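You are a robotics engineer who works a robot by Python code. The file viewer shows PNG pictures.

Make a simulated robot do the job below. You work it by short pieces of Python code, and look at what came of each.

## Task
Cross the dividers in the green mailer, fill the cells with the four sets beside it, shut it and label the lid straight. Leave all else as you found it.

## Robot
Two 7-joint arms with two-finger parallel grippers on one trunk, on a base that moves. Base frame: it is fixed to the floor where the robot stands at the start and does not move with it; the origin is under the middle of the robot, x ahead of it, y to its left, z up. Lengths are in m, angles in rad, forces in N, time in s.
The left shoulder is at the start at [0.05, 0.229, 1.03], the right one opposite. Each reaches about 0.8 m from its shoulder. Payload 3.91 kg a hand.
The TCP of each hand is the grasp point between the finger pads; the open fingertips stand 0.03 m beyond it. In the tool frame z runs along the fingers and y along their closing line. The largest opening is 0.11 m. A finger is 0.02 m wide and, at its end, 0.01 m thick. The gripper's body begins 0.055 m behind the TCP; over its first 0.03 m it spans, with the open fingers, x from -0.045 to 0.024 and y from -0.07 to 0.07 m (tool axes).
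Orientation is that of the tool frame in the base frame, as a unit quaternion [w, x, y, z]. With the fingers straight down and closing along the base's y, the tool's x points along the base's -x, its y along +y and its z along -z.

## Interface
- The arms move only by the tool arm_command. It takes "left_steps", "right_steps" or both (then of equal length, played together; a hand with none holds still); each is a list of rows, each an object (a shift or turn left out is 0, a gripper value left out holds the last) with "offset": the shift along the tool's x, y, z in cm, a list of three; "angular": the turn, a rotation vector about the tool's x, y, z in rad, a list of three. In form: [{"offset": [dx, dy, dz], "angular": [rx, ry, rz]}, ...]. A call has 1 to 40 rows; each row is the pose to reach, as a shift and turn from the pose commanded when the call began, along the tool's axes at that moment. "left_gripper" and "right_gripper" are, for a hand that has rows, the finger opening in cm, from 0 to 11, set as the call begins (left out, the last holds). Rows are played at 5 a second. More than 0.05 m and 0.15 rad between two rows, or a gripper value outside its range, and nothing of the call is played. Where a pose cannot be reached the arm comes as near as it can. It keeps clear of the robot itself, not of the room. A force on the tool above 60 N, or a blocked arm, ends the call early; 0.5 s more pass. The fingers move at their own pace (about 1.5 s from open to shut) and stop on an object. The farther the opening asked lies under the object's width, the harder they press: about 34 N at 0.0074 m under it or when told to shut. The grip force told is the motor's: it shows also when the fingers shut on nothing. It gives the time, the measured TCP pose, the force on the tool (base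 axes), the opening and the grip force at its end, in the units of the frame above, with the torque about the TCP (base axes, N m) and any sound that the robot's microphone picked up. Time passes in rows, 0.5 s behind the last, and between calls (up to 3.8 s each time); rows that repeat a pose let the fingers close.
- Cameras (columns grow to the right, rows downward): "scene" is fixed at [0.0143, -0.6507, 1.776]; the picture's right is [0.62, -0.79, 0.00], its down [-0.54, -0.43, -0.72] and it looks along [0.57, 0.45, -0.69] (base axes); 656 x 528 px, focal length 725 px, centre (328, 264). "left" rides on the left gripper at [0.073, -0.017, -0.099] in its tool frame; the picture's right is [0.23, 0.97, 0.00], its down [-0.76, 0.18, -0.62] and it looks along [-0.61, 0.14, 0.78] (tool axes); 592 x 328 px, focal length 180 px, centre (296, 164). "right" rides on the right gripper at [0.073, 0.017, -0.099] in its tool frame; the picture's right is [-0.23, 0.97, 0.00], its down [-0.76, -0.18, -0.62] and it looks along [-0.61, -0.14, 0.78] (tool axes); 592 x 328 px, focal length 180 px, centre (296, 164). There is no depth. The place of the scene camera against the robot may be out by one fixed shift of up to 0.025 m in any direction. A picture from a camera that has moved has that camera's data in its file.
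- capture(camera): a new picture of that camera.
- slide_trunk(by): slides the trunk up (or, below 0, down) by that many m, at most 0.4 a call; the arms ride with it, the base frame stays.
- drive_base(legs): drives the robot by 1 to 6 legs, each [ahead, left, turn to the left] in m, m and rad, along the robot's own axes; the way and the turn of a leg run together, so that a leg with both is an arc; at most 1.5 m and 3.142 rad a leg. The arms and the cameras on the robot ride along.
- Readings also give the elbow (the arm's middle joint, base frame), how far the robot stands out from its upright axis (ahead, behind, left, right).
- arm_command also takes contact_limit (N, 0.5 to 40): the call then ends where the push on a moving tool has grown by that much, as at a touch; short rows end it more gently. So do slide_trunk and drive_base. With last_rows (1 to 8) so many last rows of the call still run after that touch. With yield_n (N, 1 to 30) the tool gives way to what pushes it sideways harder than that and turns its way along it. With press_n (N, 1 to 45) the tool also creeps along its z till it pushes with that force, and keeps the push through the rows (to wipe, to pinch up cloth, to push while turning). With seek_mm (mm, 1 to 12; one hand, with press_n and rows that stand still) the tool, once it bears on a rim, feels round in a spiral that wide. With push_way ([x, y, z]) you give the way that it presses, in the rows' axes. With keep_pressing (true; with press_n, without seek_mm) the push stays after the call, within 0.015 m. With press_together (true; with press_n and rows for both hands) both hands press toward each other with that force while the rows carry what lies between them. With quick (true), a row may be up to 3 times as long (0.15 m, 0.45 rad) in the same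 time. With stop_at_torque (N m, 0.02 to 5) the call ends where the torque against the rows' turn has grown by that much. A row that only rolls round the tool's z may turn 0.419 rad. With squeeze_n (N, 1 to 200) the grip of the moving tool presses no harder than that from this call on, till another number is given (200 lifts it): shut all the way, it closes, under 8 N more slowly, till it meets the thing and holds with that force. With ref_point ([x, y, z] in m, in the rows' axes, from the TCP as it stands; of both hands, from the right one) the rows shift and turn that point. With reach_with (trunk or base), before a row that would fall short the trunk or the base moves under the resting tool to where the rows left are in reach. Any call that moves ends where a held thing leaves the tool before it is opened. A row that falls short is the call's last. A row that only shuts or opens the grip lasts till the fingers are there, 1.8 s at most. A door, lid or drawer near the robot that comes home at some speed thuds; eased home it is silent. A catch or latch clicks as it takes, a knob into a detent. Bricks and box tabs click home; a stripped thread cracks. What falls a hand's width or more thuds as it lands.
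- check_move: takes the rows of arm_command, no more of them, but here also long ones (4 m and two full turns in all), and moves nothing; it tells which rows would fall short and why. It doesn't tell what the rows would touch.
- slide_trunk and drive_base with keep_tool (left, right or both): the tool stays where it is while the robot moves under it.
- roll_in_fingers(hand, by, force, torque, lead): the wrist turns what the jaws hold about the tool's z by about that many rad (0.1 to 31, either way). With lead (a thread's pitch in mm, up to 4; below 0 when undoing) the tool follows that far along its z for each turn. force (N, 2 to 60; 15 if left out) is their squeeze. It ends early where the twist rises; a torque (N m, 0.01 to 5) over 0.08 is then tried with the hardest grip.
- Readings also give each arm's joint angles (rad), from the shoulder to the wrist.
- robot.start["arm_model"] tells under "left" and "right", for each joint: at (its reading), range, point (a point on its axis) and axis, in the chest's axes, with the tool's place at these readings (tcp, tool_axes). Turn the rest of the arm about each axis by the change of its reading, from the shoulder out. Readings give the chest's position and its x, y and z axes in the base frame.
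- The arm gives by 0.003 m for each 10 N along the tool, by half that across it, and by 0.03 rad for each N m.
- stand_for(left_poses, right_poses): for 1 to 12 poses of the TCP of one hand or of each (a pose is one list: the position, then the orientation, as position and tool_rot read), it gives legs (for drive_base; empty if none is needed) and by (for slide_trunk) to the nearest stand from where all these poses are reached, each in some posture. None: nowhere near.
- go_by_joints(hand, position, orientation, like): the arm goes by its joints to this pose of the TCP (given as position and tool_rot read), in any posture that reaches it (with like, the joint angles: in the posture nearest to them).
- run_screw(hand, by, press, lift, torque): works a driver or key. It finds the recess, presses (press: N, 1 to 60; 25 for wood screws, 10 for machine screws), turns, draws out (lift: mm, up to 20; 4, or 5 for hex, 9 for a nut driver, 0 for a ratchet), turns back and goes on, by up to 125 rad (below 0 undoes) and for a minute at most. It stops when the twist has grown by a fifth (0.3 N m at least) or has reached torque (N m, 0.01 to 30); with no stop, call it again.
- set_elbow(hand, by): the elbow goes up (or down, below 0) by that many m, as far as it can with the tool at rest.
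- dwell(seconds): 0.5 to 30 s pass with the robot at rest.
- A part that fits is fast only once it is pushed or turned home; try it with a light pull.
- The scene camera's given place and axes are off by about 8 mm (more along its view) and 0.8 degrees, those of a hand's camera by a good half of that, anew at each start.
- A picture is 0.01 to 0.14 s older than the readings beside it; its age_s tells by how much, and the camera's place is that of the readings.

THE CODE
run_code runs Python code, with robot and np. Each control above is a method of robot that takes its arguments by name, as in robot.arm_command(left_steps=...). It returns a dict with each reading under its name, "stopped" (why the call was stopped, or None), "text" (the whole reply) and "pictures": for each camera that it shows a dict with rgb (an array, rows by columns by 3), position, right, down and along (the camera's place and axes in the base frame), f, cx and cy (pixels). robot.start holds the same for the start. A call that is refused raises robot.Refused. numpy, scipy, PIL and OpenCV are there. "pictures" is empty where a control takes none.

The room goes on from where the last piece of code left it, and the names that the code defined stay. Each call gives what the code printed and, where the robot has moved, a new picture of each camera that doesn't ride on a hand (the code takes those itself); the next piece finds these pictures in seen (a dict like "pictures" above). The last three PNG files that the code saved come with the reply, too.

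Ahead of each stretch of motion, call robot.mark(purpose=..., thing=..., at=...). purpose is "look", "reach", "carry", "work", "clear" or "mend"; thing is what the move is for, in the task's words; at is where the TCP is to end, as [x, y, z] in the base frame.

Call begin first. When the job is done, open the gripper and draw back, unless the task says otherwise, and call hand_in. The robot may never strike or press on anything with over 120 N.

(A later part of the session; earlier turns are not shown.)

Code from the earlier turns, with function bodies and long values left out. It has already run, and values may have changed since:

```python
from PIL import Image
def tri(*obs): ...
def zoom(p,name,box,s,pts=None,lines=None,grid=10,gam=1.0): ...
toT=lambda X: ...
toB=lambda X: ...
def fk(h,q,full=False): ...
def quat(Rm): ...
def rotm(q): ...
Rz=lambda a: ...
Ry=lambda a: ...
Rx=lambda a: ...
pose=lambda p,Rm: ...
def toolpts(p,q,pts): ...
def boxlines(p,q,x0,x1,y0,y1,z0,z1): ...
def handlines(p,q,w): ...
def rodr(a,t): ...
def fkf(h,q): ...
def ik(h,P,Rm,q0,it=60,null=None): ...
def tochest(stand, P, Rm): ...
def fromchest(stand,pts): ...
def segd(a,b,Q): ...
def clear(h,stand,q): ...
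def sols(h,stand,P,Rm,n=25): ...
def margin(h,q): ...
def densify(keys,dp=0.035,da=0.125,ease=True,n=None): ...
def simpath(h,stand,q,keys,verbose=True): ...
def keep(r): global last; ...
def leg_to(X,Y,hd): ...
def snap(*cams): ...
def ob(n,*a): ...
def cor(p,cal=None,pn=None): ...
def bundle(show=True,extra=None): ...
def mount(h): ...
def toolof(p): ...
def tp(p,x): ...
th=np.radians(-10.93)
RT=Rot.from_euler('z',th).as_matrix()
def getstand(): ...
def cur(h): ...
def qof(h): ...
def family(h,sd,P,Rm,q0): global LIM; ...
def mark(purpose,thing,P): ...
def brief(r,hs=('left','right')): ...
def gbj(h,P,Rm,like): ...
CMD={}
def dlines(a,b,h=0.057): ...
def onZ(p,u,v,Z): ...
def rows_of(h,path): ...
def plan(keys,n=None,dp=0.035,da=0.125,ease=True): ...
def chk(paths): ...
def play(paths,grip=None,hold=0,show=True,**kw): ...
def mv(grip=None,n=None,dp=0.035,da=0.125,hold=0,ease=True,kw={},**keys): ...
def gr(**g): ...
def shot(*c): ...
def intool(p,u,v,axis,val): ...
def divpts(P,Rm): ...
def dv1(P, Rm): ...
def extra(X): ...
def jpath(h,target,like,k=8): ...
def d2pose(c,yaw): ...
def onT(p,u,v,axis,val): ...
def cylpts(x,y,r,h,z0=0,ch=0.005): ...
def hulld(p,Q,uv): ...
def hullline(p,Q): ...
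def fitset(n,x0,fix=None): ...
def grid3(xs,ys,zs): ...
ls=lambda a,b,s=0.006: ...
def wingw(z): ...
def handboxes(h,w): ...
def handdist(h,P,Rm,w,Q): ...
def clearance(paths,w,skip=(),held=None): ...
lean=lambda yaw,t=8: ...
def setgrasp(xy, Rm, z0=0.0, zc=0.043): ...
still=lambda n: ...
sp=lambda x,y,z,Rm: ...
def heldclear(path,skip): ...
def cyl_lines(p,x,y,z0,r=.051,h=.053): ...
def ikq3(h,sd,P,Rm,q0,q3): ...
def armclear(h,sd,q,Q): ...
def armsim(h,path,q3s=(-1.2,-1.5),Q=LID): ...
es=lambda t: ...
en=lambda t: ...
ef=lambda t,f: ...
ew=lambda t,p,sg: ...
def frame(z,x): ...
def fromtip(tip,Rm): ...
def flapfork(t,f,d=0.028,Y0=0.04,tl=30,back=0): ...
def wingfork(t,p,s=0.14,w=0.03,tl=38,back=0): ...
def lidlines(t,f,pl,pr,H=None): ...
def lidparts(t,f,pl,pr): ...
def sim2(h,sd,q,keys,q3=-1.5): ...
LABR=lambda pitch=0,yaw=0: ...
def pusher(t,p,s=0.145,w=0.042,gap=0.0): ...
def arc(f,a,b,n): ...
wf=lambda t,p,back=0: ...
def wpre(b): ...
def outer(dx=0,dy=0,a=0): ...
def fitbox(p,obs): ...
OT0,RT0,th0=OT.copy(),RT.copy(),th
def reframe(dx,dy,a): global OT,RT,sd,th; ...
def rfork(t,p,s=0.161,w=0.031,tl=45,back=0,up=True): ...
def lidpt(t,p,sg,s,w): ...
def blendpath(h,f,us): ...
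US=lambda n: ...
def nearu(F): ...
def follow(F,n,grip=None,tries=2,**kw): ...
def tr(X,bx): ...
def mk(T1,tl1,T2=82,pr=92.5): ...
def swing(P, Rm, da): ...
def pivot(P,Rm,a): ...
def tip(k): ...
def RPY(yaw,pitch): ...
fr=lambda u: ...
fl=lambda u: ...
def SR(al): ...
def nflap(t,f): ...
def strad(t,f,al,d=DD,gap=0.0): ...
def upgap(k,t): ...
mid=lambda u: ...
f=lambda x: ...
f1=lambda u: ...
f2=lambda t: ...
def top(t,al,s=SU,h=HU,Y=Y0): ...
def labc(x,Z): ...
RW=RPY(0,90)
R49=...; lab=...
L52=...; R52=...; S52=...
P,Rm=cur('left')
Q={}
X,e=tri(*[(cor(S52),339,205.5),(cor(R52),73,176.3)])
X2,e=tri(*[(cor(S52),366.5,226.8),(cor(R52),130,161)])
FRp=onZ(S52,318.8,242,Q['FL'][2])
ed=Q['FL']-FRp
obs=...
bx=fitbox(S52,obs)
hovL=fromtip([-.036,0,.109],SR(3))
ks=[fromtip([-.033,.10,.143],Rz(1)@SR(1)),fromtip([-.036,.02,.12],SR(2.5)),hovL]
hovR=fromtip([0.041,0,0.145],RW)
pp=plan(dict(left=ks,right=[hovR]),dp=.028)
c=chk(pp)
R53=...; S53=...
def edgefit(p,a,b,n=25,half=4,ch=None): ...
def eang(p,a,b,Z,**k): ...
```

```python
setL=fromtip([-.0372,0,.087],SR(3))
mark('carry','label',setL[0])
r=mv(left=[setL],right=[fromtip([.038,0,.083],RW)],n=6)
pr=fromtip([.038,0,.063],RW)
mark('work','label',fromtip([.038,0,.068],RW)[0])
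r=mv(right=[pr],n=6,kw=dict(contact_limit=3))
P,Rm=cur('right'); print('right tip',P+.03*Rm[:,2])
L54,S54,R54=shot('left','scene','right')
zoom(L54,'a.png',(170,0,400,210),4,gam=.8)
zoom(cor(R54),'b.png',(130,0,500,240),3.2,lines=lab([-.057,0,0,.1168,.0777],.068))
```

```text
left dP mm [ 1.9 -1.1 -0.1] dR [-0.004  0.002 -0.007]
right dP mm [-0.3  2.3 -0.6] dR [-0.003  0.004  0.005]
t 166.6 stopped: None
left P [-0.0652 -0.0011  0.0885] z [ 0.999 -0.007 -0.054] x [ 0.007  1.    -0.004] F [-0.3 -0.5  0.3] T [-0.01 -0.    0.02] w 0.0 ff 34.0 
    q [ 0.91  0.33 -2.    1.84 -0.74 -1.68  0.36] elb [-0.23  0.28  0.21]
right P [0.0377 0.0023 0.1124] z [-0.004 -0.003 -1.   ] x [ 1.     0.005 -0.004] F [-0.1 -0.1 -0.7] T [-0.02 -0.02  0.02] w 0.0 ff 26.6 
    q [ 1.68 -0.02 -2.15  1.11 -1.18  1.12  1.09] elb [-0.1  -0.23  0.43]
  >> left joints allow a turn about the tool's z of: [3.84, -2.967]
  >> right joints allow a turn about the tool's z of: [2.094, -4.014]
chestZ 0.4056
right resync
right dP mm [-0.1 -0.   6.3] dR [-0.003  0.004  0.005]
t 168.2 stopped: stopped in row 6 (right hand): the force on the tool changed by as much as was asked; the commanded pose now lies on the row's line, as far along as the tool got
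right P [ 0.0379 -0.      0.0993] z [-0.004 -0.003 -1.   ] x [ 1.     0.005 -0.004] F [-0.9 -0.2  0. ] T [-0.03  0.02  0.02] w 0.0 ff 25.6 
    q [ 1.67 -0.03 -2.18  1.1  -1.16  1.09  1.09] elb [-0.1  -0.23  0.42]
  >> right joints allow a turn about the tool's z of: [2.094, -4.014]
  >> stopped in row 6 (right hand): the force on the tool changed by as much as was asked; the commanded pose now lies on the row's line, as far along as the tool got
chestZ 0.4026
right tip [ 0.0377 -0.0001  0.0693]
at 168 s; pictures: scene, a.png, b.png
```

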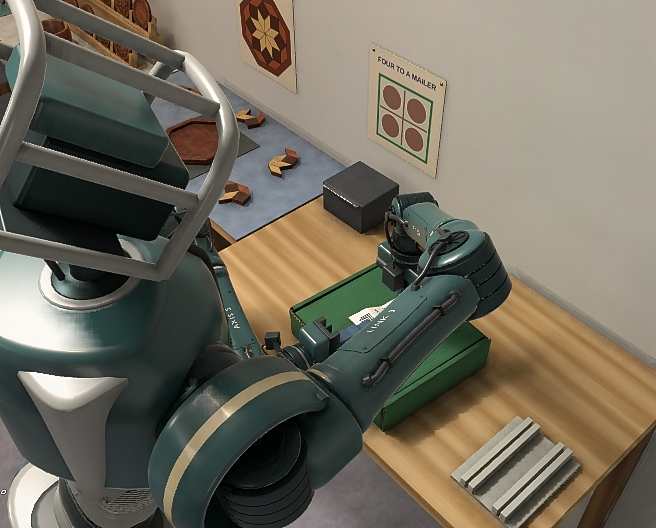

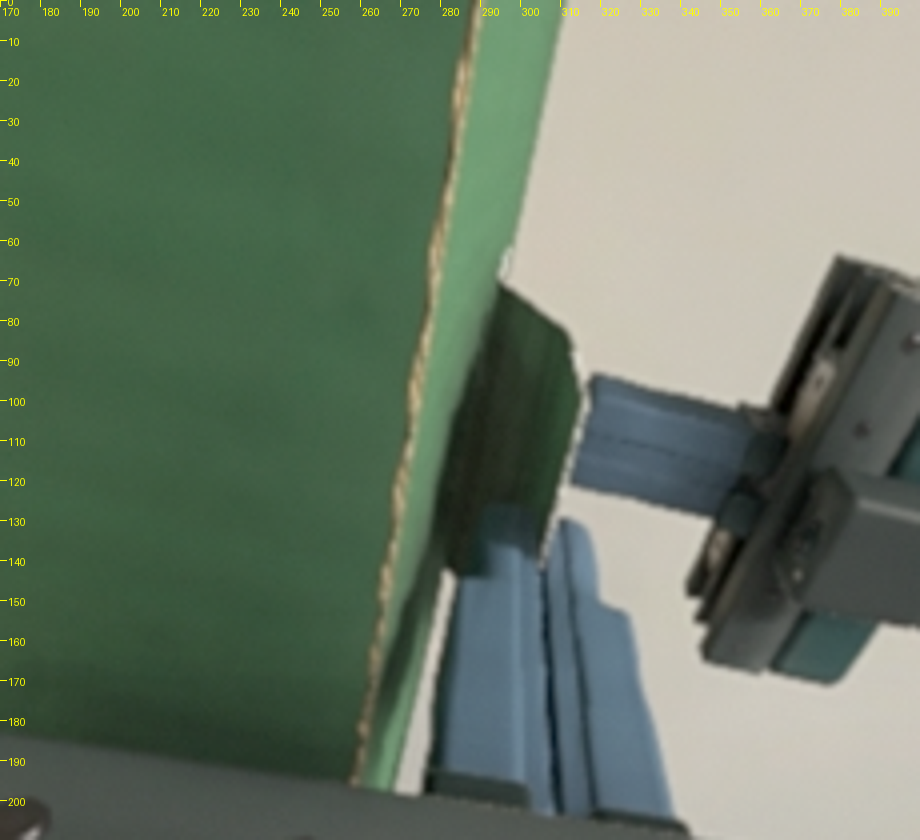

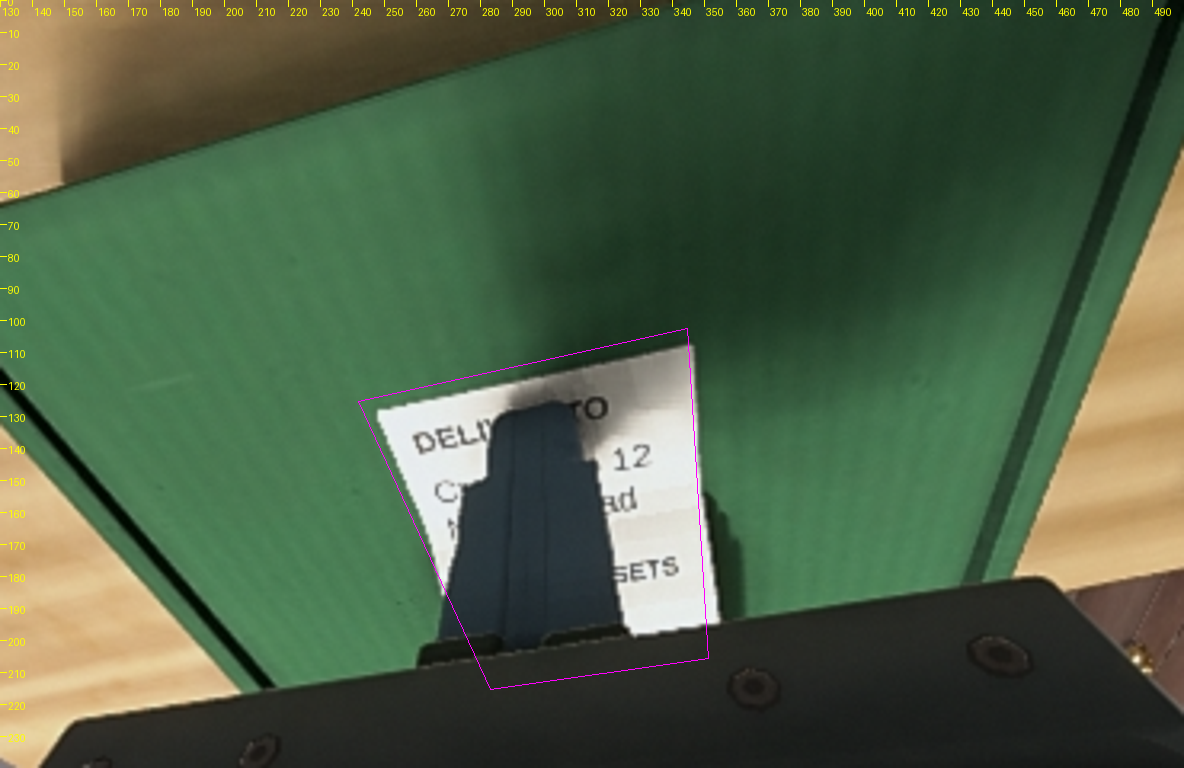

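```python
a1=eang(R54,(247.8,128),(346.5,107.3),.0685); a2=eang(R54,(130,63.5),(330,5),.068,half=3); print(a1,a2)
if abs(a1[0]-a2[0])<1.5:
    mark('work','label',CMD['right'][0])
    r=play(dict(right=[CMD['right']]),hold=5,press_n=7,keep_pressing=True)
    mark('clear','label',fromtip([-.074,0,.0865],SR(3))[0])
    r=gr(left=0.65)
    L55,R55=shot('left','right')
    zoom(L55,'a.png',(170,0,400,210),4,gam=.8)
    zoom(cor(R55),'b.png',(130,0,500,240),3.2)
```

```text
(np.float64(-0.44), array([ 0.0564, -0.0033])) (np.float64(-0.3), array([0.1138, 0.0237]))
right resync
right dP mm [-0.3  0.3 -0.5] dR [-0.001 -0.006 -0.004]
t 169.5 stopped: None
right P [0.0376 0.0003 0.0988] z [ 0.003 -0.004 -1.   ] x [1.    0.001 0.003] F [-1.2 -1.6  6.8] T [-0.05 -0.07 -0.02] w 0.0 ff 26.4 
    q [ 1.67 -0.03 -2.18  1.1  -1.16  1.09  1.09] elb [-0.1  -0.23  0.42]
  >> left_mean force: [1.75, -0.22, -1.02]
  >> right_mean force: [-1.19, -0.89, 6.39]
  >> right joints allow a turn about the tool's z of: [2.094, -4.014]
chestZ 0.4027
left dP mm [ 1.9 -1.1  0.4] dR [-0.002  0.002 -0.008]
t 170.1 stopped: None
left P [-0.0652 -0.0011  0.089 ] z [ 0.998 -0.008 -0.054] x [ 0.008  1.    -0.002] F [ 0.4  0.4 -0.2] T [-0.04 -0.02  0.  ] w 0.006 ff 0.1 
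    q [ 0.91  0.33 -2.    1.85 -0.73 -1.68  0.35] elb [-0.23  0.28  0.21]
  >> left_mean force: [0.86, 0.41, -0.63]
  >> right_mean force: [-1.19, -1.09, 7.06]
  >> left joints allow a turn about the tool's z of: [3.84, -2.967]
chestZ 0.4029
at 170 s; pictures: scene, a.png, b.png
```

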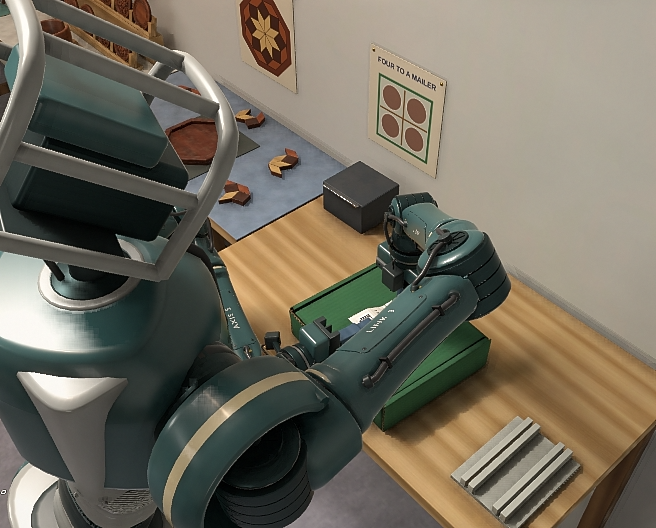

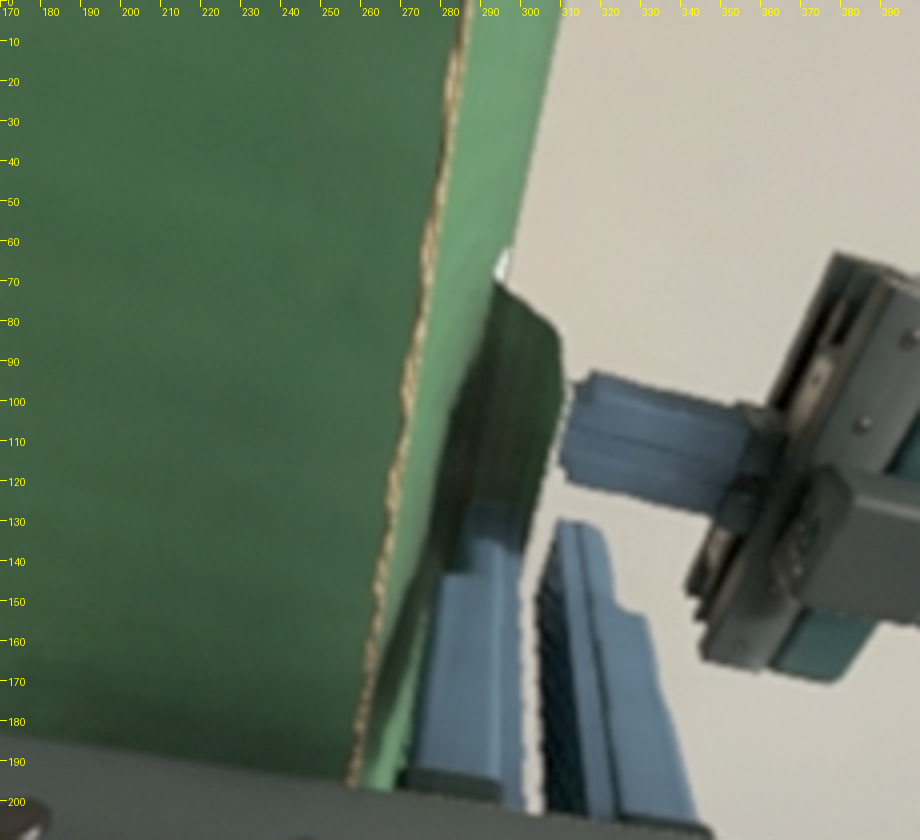

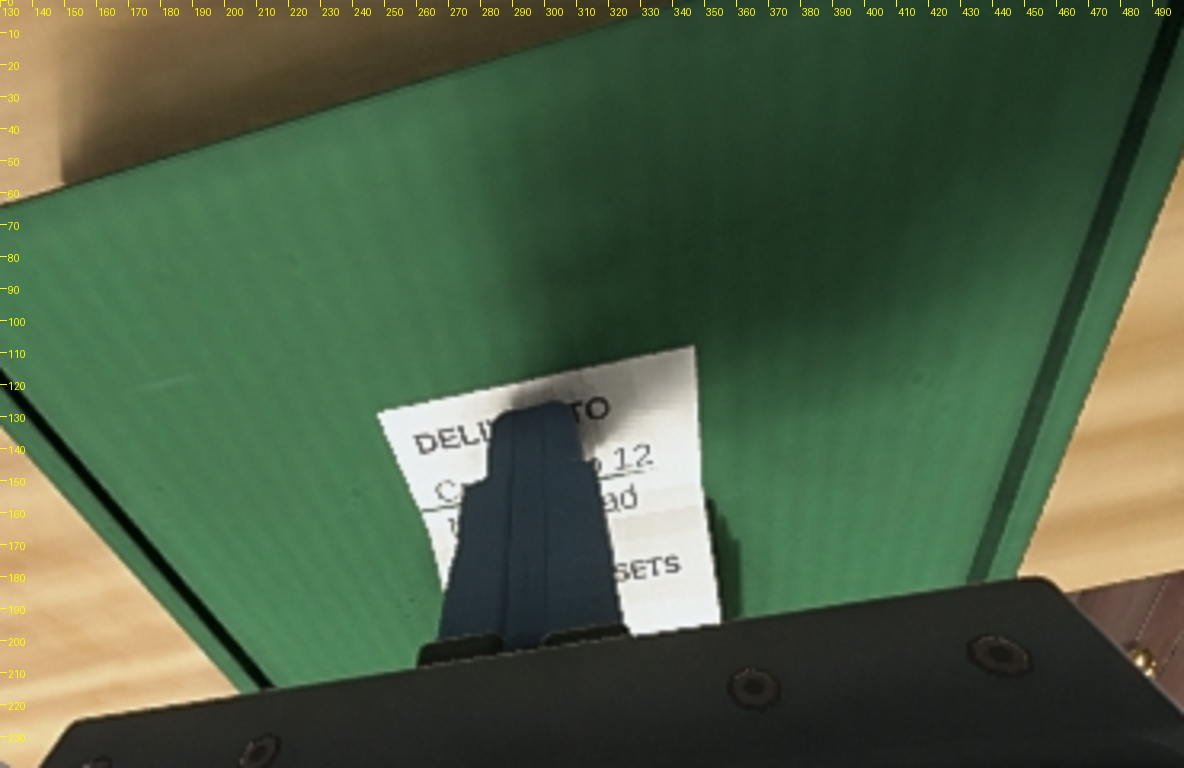

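```python
r=mv(left=[fromtip([-.074,0,.0872],SR(5))],n=6,kw=dict(contact_limit=4))
L56,R56,S56=shot('left','right','scene')
zoom(L56,'a.png',(170,0,400,210),4,gam=.8)
zoom(cor(R56),'b.png',(220,90,400,220),6)
zoom(S56,'c.png',(280,240,440,380),6)
print(r['right_ft_force'])
```

```text
left dP mm [ 0.2 -1.4 -0.2] dR [-0.001 -0.002 -0.002]
t 172.2 stopped: None
left P [-0.1037 -0.0014  0.0896] z [ 0.996 -0.002 -0.086] x [ 0.002  1.    -0.001] F [-0.5 -0.5  0.4] T [-0.01 -0.01  0.01] w 0.006 ff 0.1 
    q [ 0.83  0.36 -1.98  1.94 -0.8  -1.73  0.27] elb [-0.25  0.28  0.2 ]
  >> left joints allow a turn about the tool's z of: [3.665, -2.967]
chestZ 0.403
[-1.3, -1.6, 7.6]
at 172 s; pictures: scene, a.png, b.png, c.png
```

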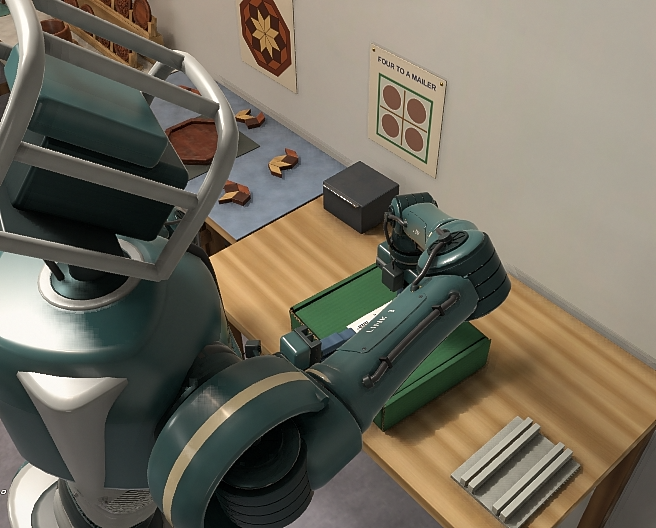

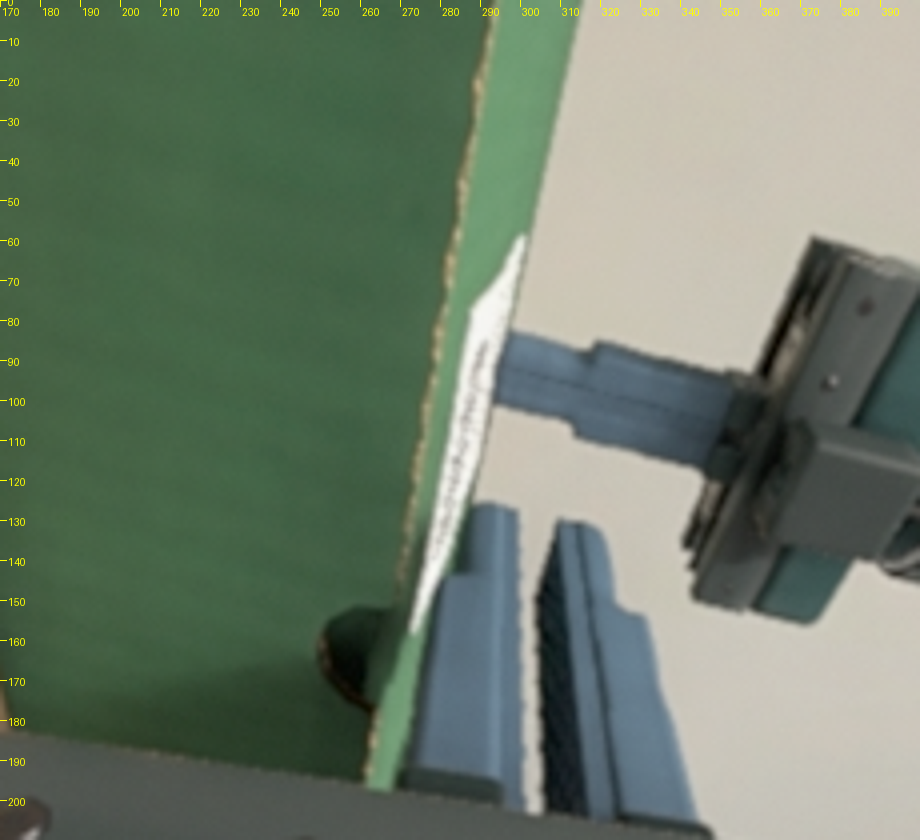

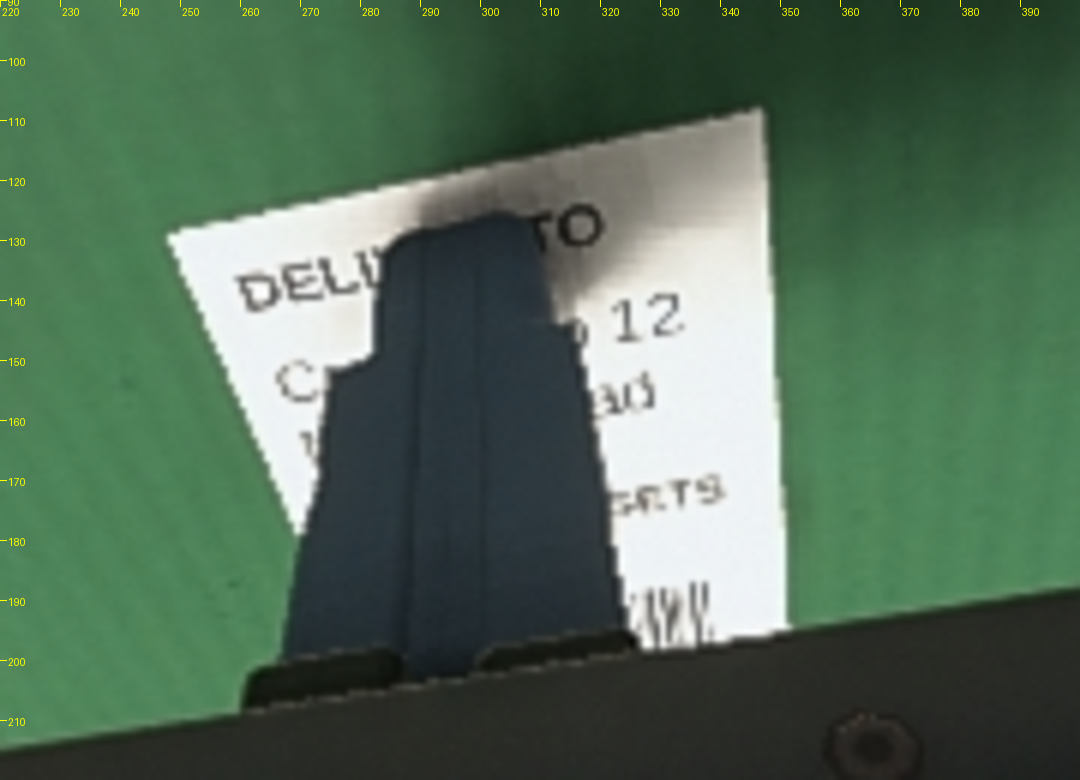

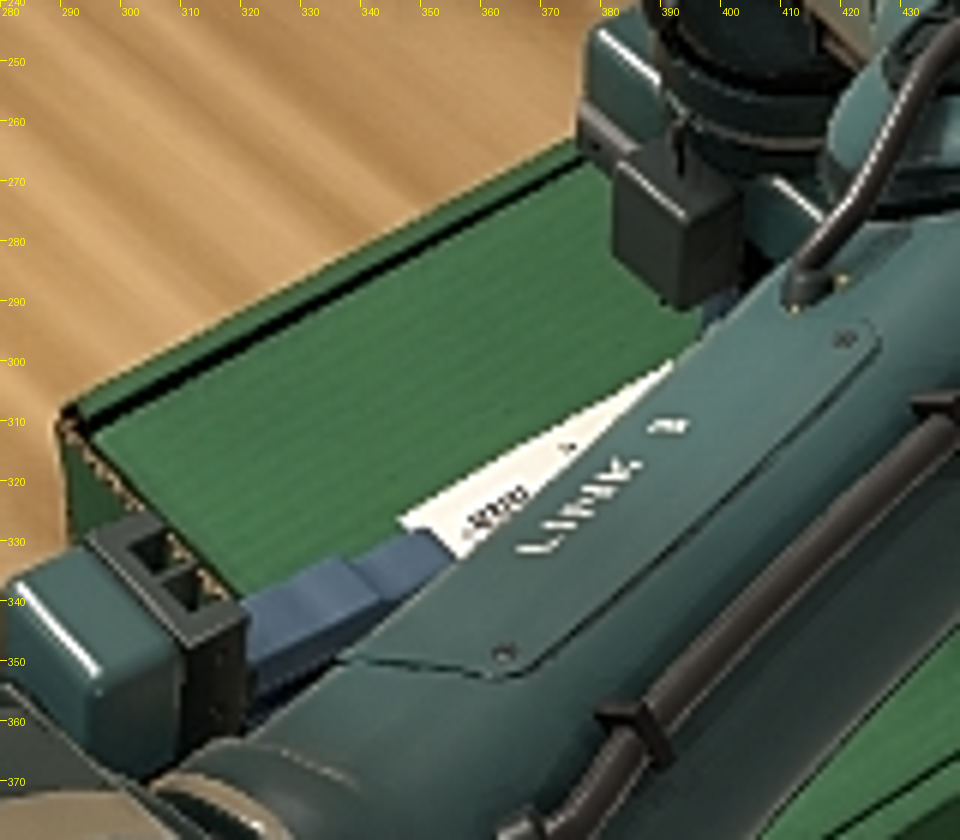

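```python
hk=fromtip([-.076,0,.0805],SR(14))
mark('work','mailer (hold it down)',hk[0])
pp=plan(dict(left=[hk]),n=3)
pw=[float(v) for v in CMD['left'][1].T@np.array([0,0,-1.])]
r=play(pp,hold=4,press_n=8,push_way=pw,keep_pressing=True)
P,Rm=cur('left'); print('left tip',P+.03*Rm[:,2])
P0,R0_=CMD['right']
e=(P0+[-.046-P0[0],0,-.0012],R0_)
if r['stopped'] is None and (RT.T@np.array(r['left_ft_force']))[2]>4:
    mark('work','label',e[0])
    r=mv(right=[e],n=10,kw=dict(press_n=6))
L57,R57,S57=shot('left','right','scene')
zoom(L57,'a.png',(170,0,400,210),4,gam=.8)
zoom(cor(R57),'b.png',(130,0,500,240),3.2,lines=lab([-.060,0,0,.1168,.0777],.068))
zoom(cor(S57),'c.png',(230,220,520,440),4,lines=outer()[:1])
```

```text
left resync
left dP mm [ 2.  -1.8 -3.8] dR [-0.008 -0.013 -0.   ]
t 173.8 stopped: None
left P [-0.1031 -0.0018  0.084 ] z [ 0.973 -0.002 -0.23 ] x [ 0.     1.    -0.008] F [2.4 1.4 8.4] T [ 0.03 -0.25 -0.01] w 0.0048 ff 0.0 
    q [ 0.83  0.39 -1.92  2.   -0.65 -1.69  0.22] elb [-0.25  0.29  0.2 ]
  >> left_mean force: [2.48, 0.8, 9.65]
  >> right_mean force: [-0.57, -1.25, 6.65]
  >> left joints allow a turn about the tool's z of: [4.014, -3.142]
chestZ 0.403
left tip [-0.0739 -0.0018  0.0771]
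right resync
right dP mm [ 1.  -0.5 -0.1] dR [ 0. -0. -0.]
t 176.3 stopped: None
right P [-0.045  -0.0002  0.0975] z [ 0.003 -0.004 -1.   ] x [1.    0.001 0.003] F [ 3.2 -1.   5.8] T [-0.   -0.18 -0.04] w 0.0 ff 26.1 
    q [ 1.78  0.   -2.23  1.49 -1.26  0.96  1.41] elb [-0.11 -0.24  0.46]
  >> right joints allow a turn about the tool's z of: [1.745, -4.363]
chestZ 0.403
at 176 s; pictures: scene, a.png, b.png, c.png
```

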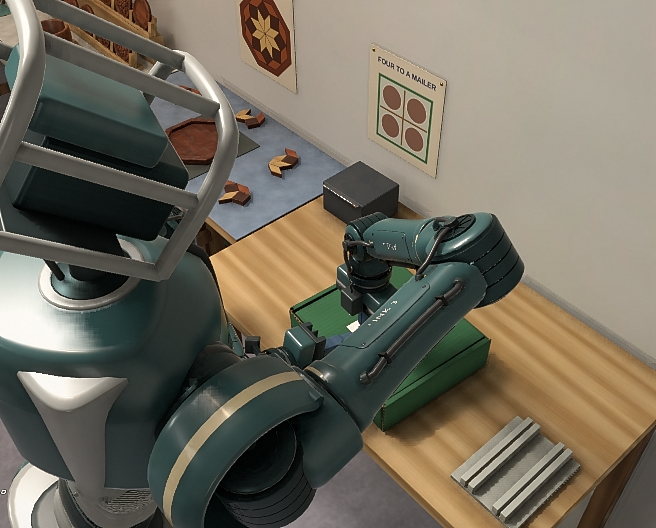

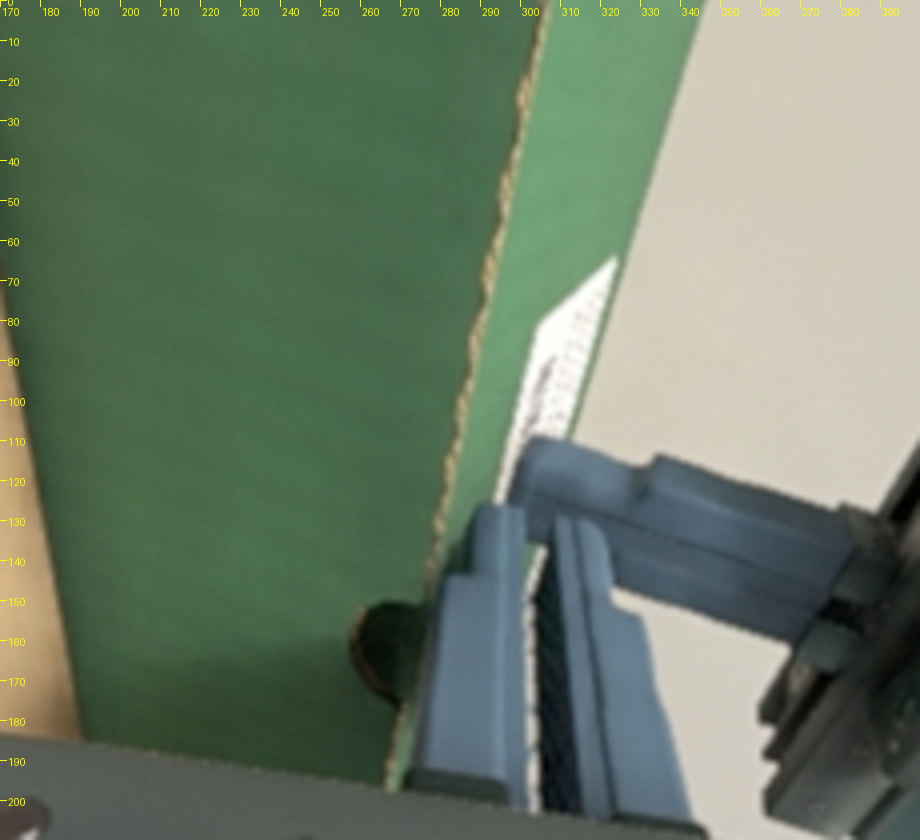

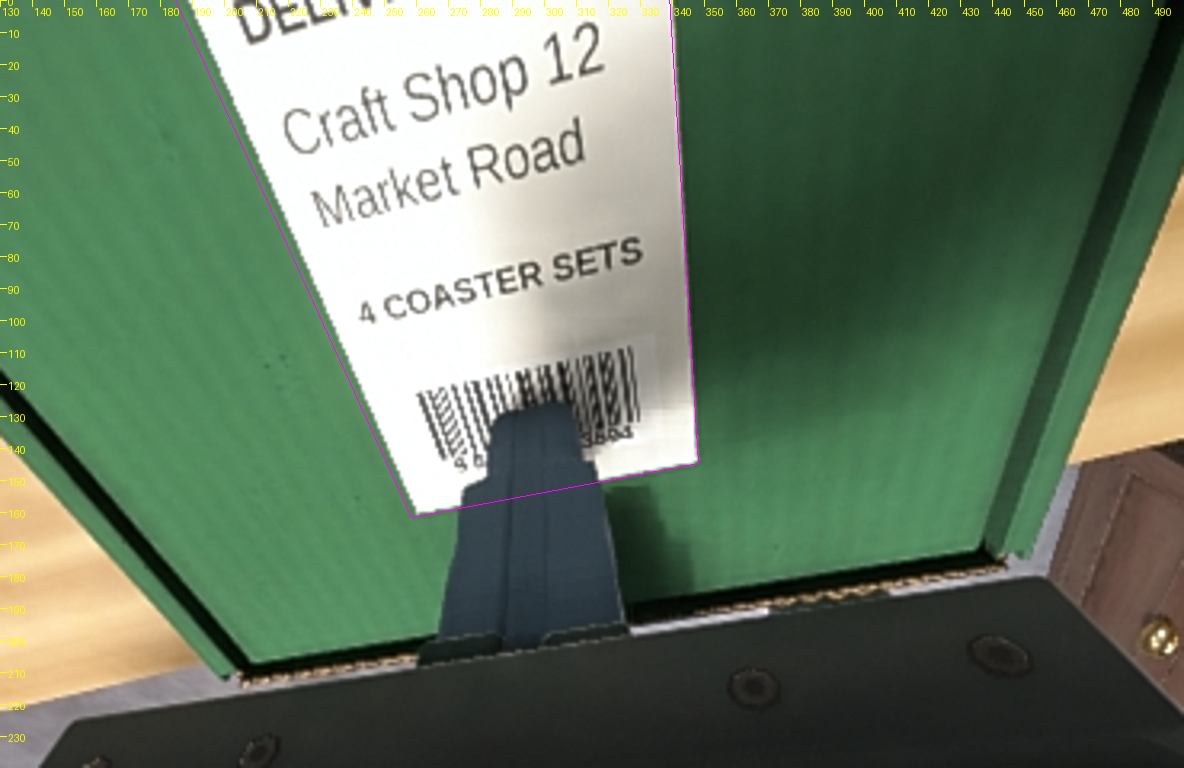

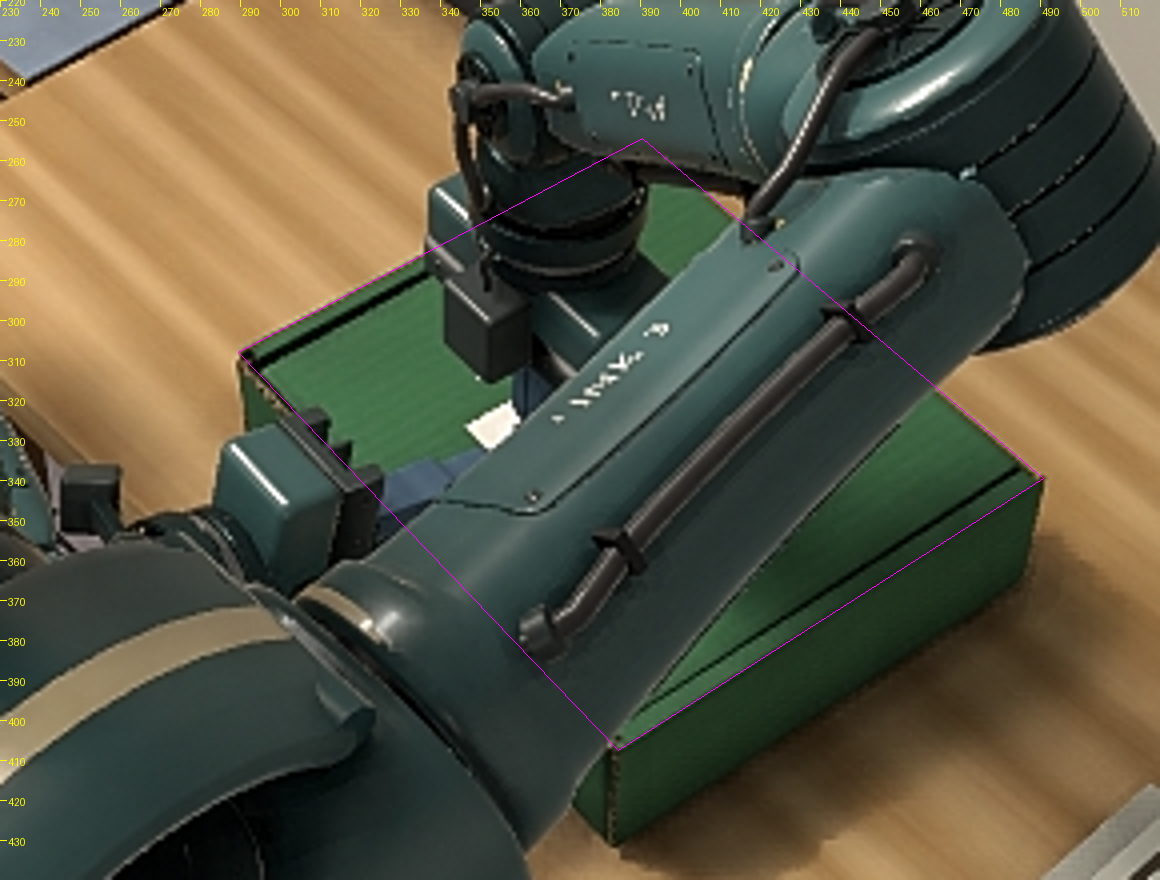

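```python
P0,R0_=CMD['right']
e=(P0+[.045-P0[0],0,.0014],R0_)
mark('work','label',e[0])
pp=plan(dict(right=[e]),n=10); pp['right']=[CMD['right']]*3+pp['right']
r=play(pp,grip=dict(right=4.6),hold=1,press_n=9)
L58,R58,S58=shot('left','right','scene')
zoom(L58,'a.png',(170,0,400,210),4,gam=.8)
zoom(cor(R58),'b.png',(130,0,500,240),3.2,lines=lab([-.060,0,0,.1168,.0777],.068))
```

```text
right resync
right dP mm [-2.3  0.2 -0.3] dR [0.003 0.01  0.002]
t 179.9 stopped: None
right P [ 0.0427 -0.      0.0986] z [-0.008 -0.001 -1.   ] x [ 1.     0.003 -0.008] F [-4.1 -0.5  8.5] T [-0.02  0.1   0.03] w 0.046 ff 0.0 
    q [ 1.65 -0.03 -2.17  1.06 -1.17  1.11  1.06] elb [-0.1  -0.23  0.42]
  >> right joints allow a turn about the tool's z of: [2.094, -4.014]
chestZ 0.4029
at 180 s; pictures: scene, a.png, b.png
```

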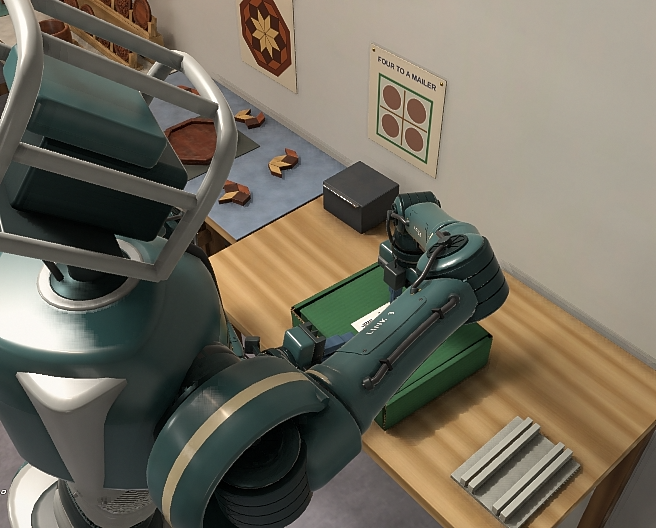

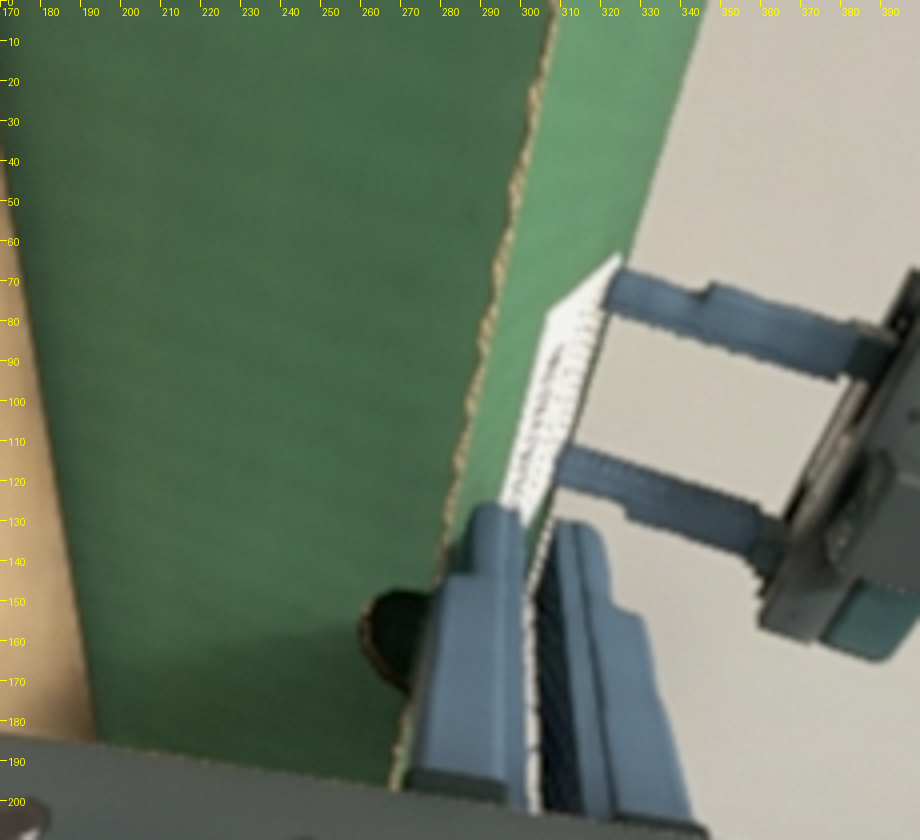

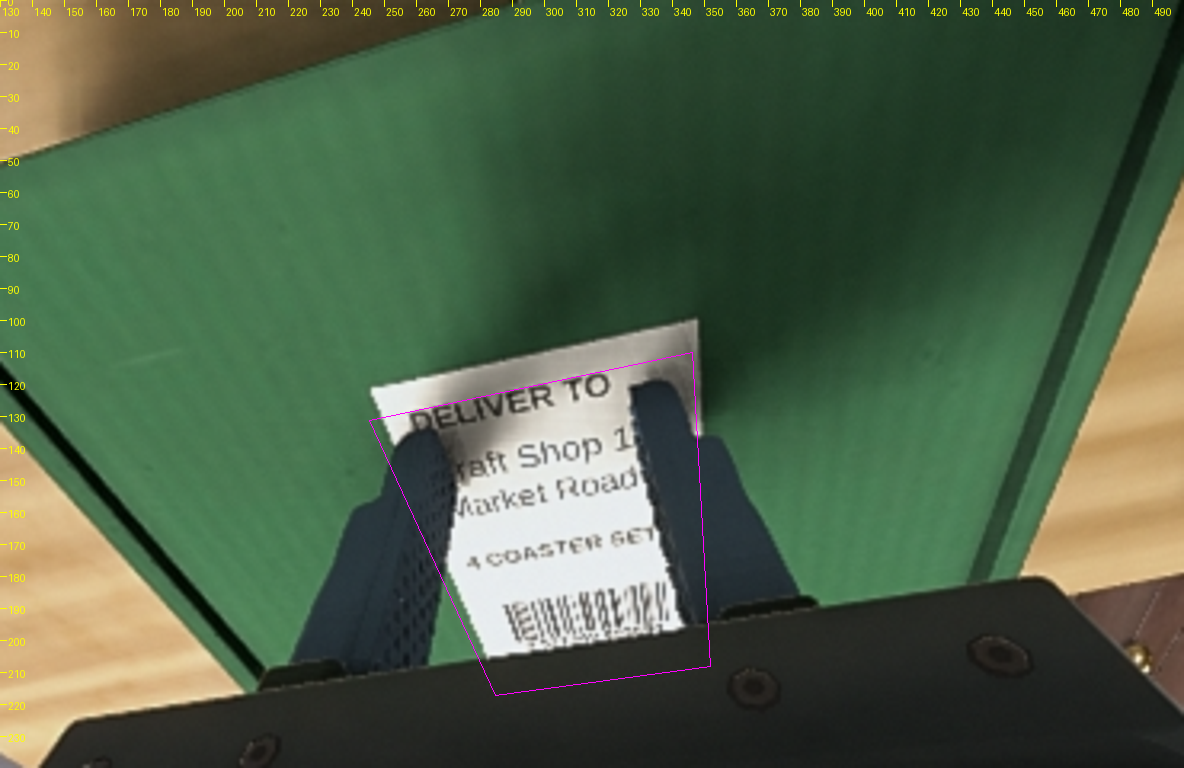

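```python
kl=fromtip([-.078,.02,.148],SR(14)); kr_=fromtip([0.062,-0.015,0.165],RW)
pp=plan(dict(left=[fromtip([-.076,0,.10],SR(14)),kl],right=[fromtip([.044,0,.095],RW),kr_]),n=6)
c=chk(pp)
if 'every row' in c['text']:
    mark('clear','mailer',kr_[0])
    r=play(pp)
    L59,R59,S59=shot('left','right','scene')
    zoom(R59,'a.png',(130,0,460,240),3.5)
    zoom(S59,'b.png',(230,220,520,440),4)
    zoom(L59,'c.png',(0,0,400,260),3,gam=.8)
```

```text
check 6 rows: every row is in reach
left dP mm [-0.7  0.3 -3.1] dR [ 0.004  0.014 -0.002]
right dP mm [ 1.4  0.6 -3. ] dR [ 0.001 -0.008  0.001]
t 181.5 stopped: None
left P [-0.1078  0.0203  0.1522] z [ 0.967 -0.001 -0.255] x [0.002 1.    0.004] F [ 0.1 -0.3  0.8] T [-0.   -0.03  0.03] w 0.0061 ff 0.1 
    q [ 0.92  0.48 -1.85  2.25 -0.54 -1.76  0.09] elb [-0.24  0.32  0.23]
right P [ 0.0634 -0.0144  0.192 ] z [ 0.008  0.001 -1.   ] x [1.    0.001 0.008] F [-0.4  0.1 -0.1] T [ 0.02 -0.02  0.03] w 0.046 ff 0.0 
    q [ 1.81  0.04 -2.09  1.1  -1.11  1.25  1.02] elb [-0.1  -0.25  0.47]
  >> left joints allow a turn about the tool's z of: [4.014, -3.491]
  >> right joints allow a turn about the tool's z of: [2.094, -4.014]
chestZ 0.4048
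at 182 s; pictures: scene, a.png, b.png, c.png
```

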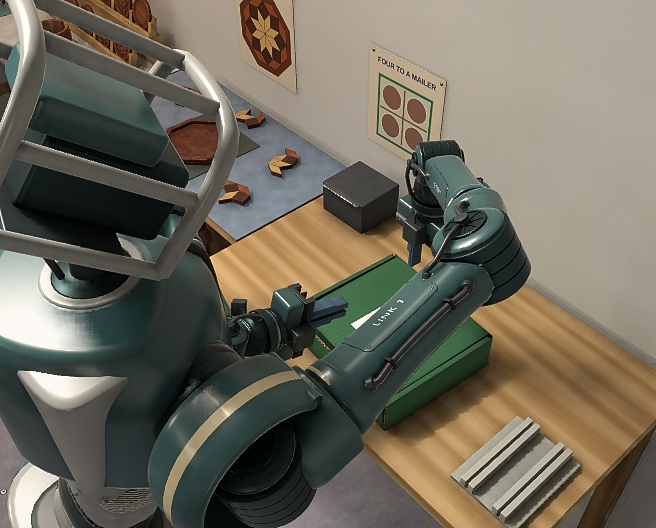

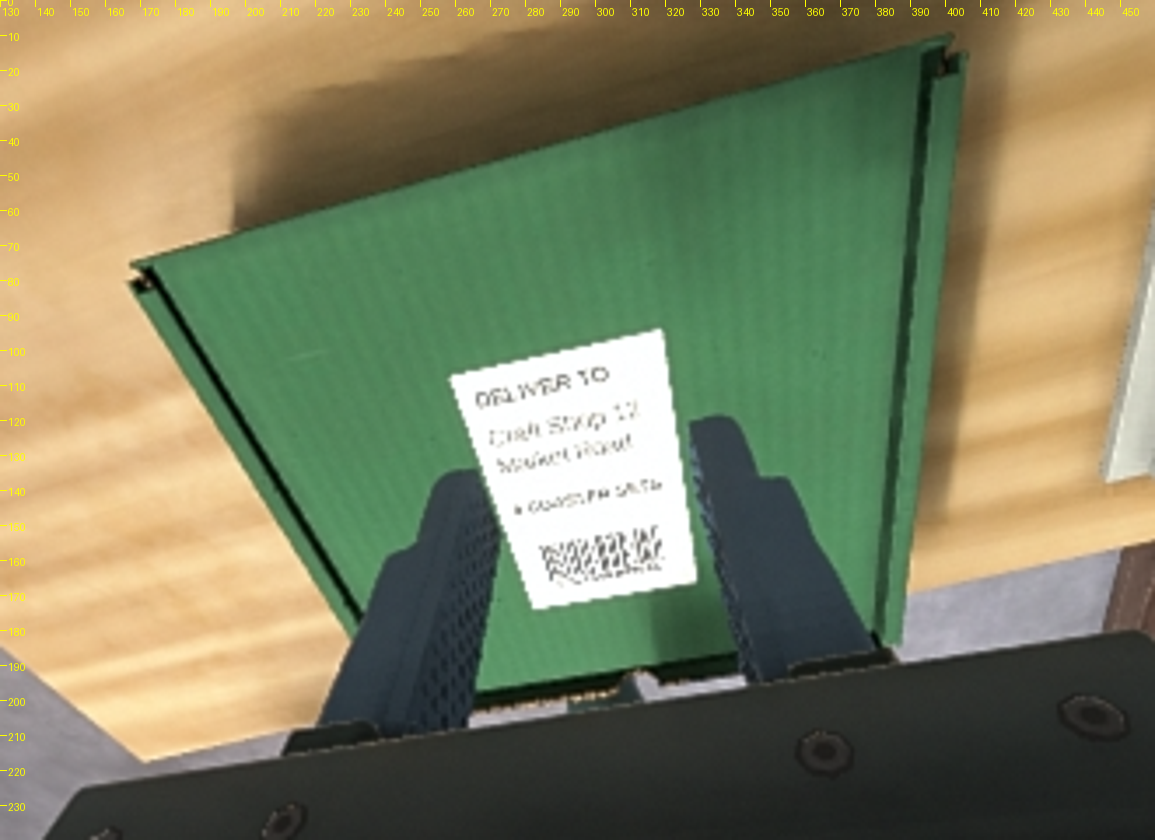

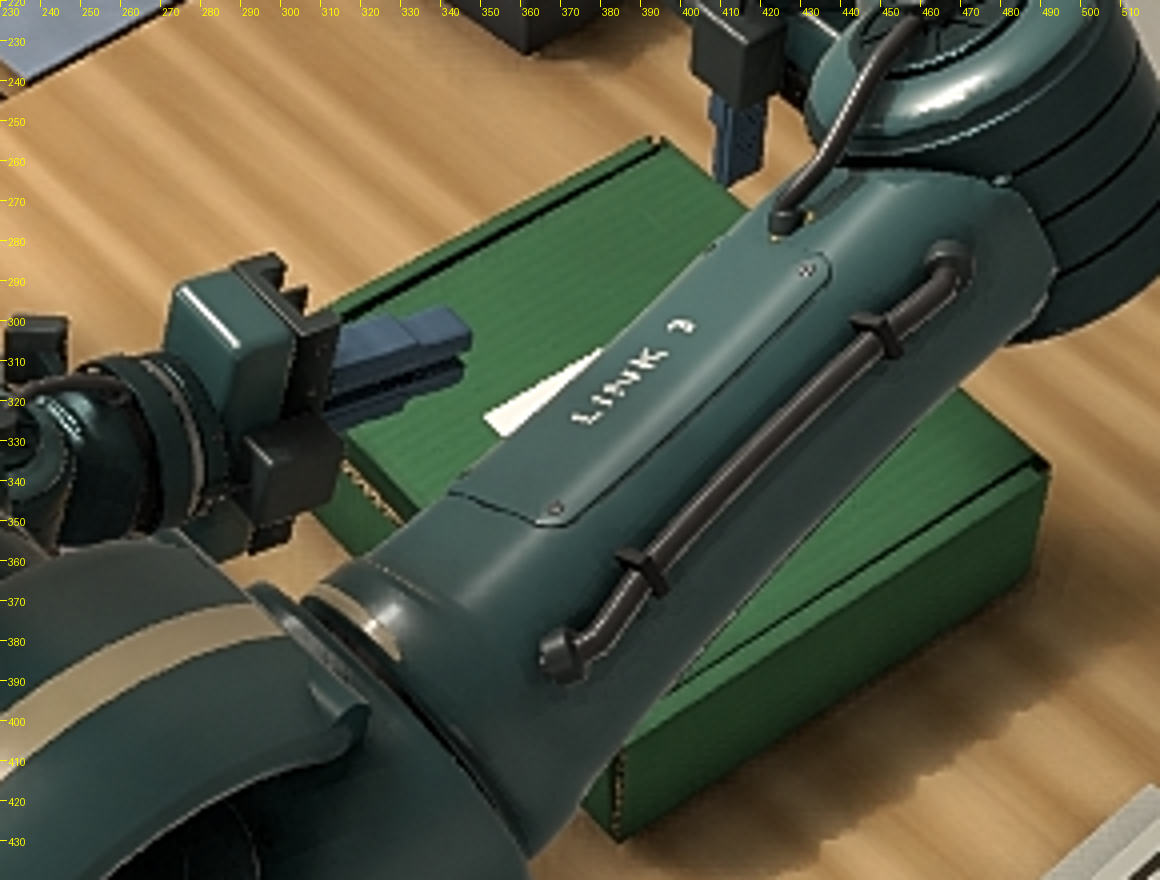

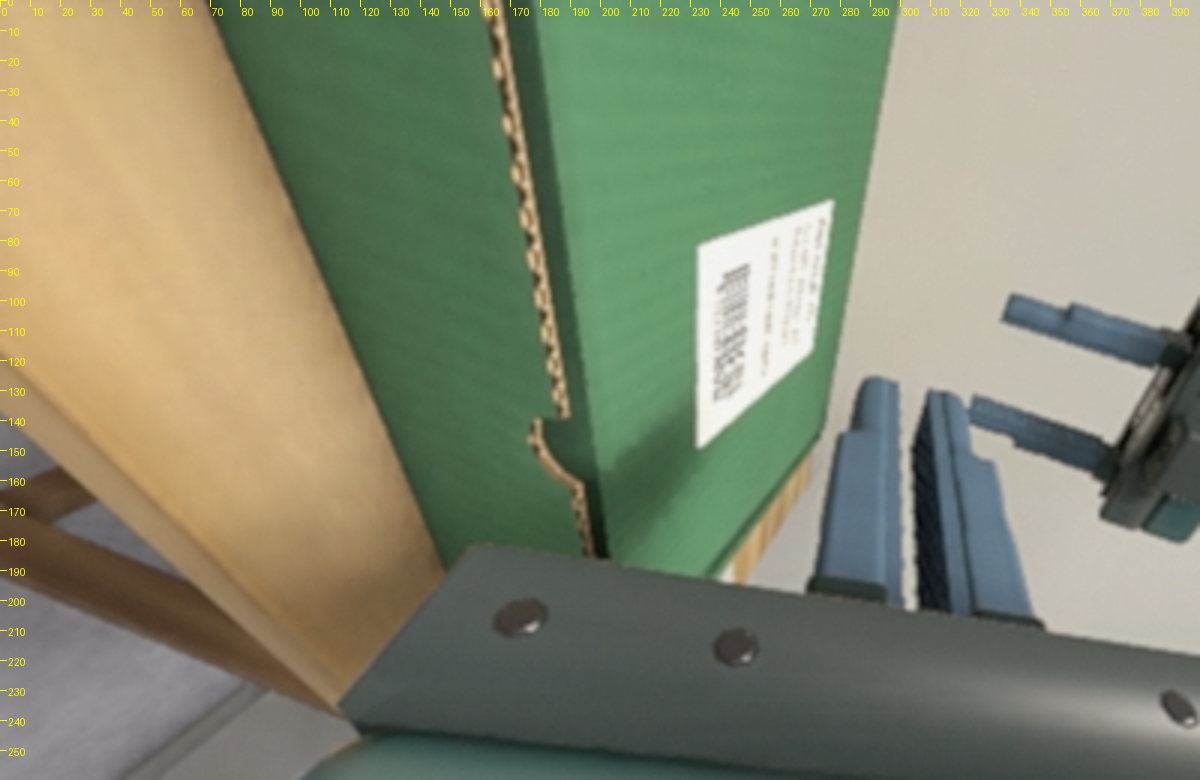

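```python
im=Image.new('RGB',(1500,1000))
for i,(p,b) in enumerate([(R59,(155,60,195,100)),(R59,(380,0,420,40)),(S59,(375,240,415,280)),(R53,(145,45,185,85)),(R49,(390,15,430,55)),(S53,(375,240,415,280))]):
    zoom(p,'t.png',b,12,gam=.7); im.paste(Image.open('t.png'),((i%3)*500,(i//3)*500))
import os; os.remove('t.png'); im.save('a.png')
zoom(S59,'b.png',(460,315,510,375),12,gam=.7)
for n,uv in dict(sideL=(166,80.5),rearL=(167,75),sideR=(406.3,15),rearR=(402.3,9),lidF1=(266,197.2),lidF2=(339,186.3),wallF=(275,202),labBL=(258,107),labBR=(319,93.5),labFL=(282,174),labFR=(329.2,166)).items(): print(n,onZ(R59,*uv,.0675))
print('label',eang(R59,(258,107),(319,93.5),.0685),eang(R59,(282,174),(329.2,166),.067),eang(R59,(319,93.5),(329.2,166),.068,half=3))
print('box',eang(R59,(170,74),(398,10),.068,half=3),eang(R59,(168,85),(228,178),.067,half=3),eang(R59,(405.5,22),(391,160),.067,half=3))
```

```text
sideL [0.1176 0.1282 0.0675]
rearL [0.1224 0.1233 0.0675]
sideR [ 0.1171 -0.1316  0.0675]
rearR [ 0.1224 -0.1274  0.0675]
lidF1 [-0.0972  0.0808  0.0675]
lidF2 [-0.0979 -0.0513  0.0675]
wallF [-0.1136  0.0687  0.0675]
labBL [0.0647 0.0359 0.0675]
labBR [ 0.064  -0.0408  0.0675]
labFL [-0.0493  0.0369  0.0675]
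labFR [-0.0494 -0.04    0.0675]
label (np.float64(-0.36), array([ 0.0641, -0.0032])) (np.float64(-0.16), array([-0.0505, -0.002 ])) (np.float64(-0.34), array([ 0.0134, -0.0407]))
box (np.float64(-0.09), array([ 0.1219, -0.0108])) (np.float64(-0.02), array([0.0471, 0.1288])) (np.float64(0.02), array([ 0.0413, -0.1317]))
at 182 s; pictures: a.png, b.png
```

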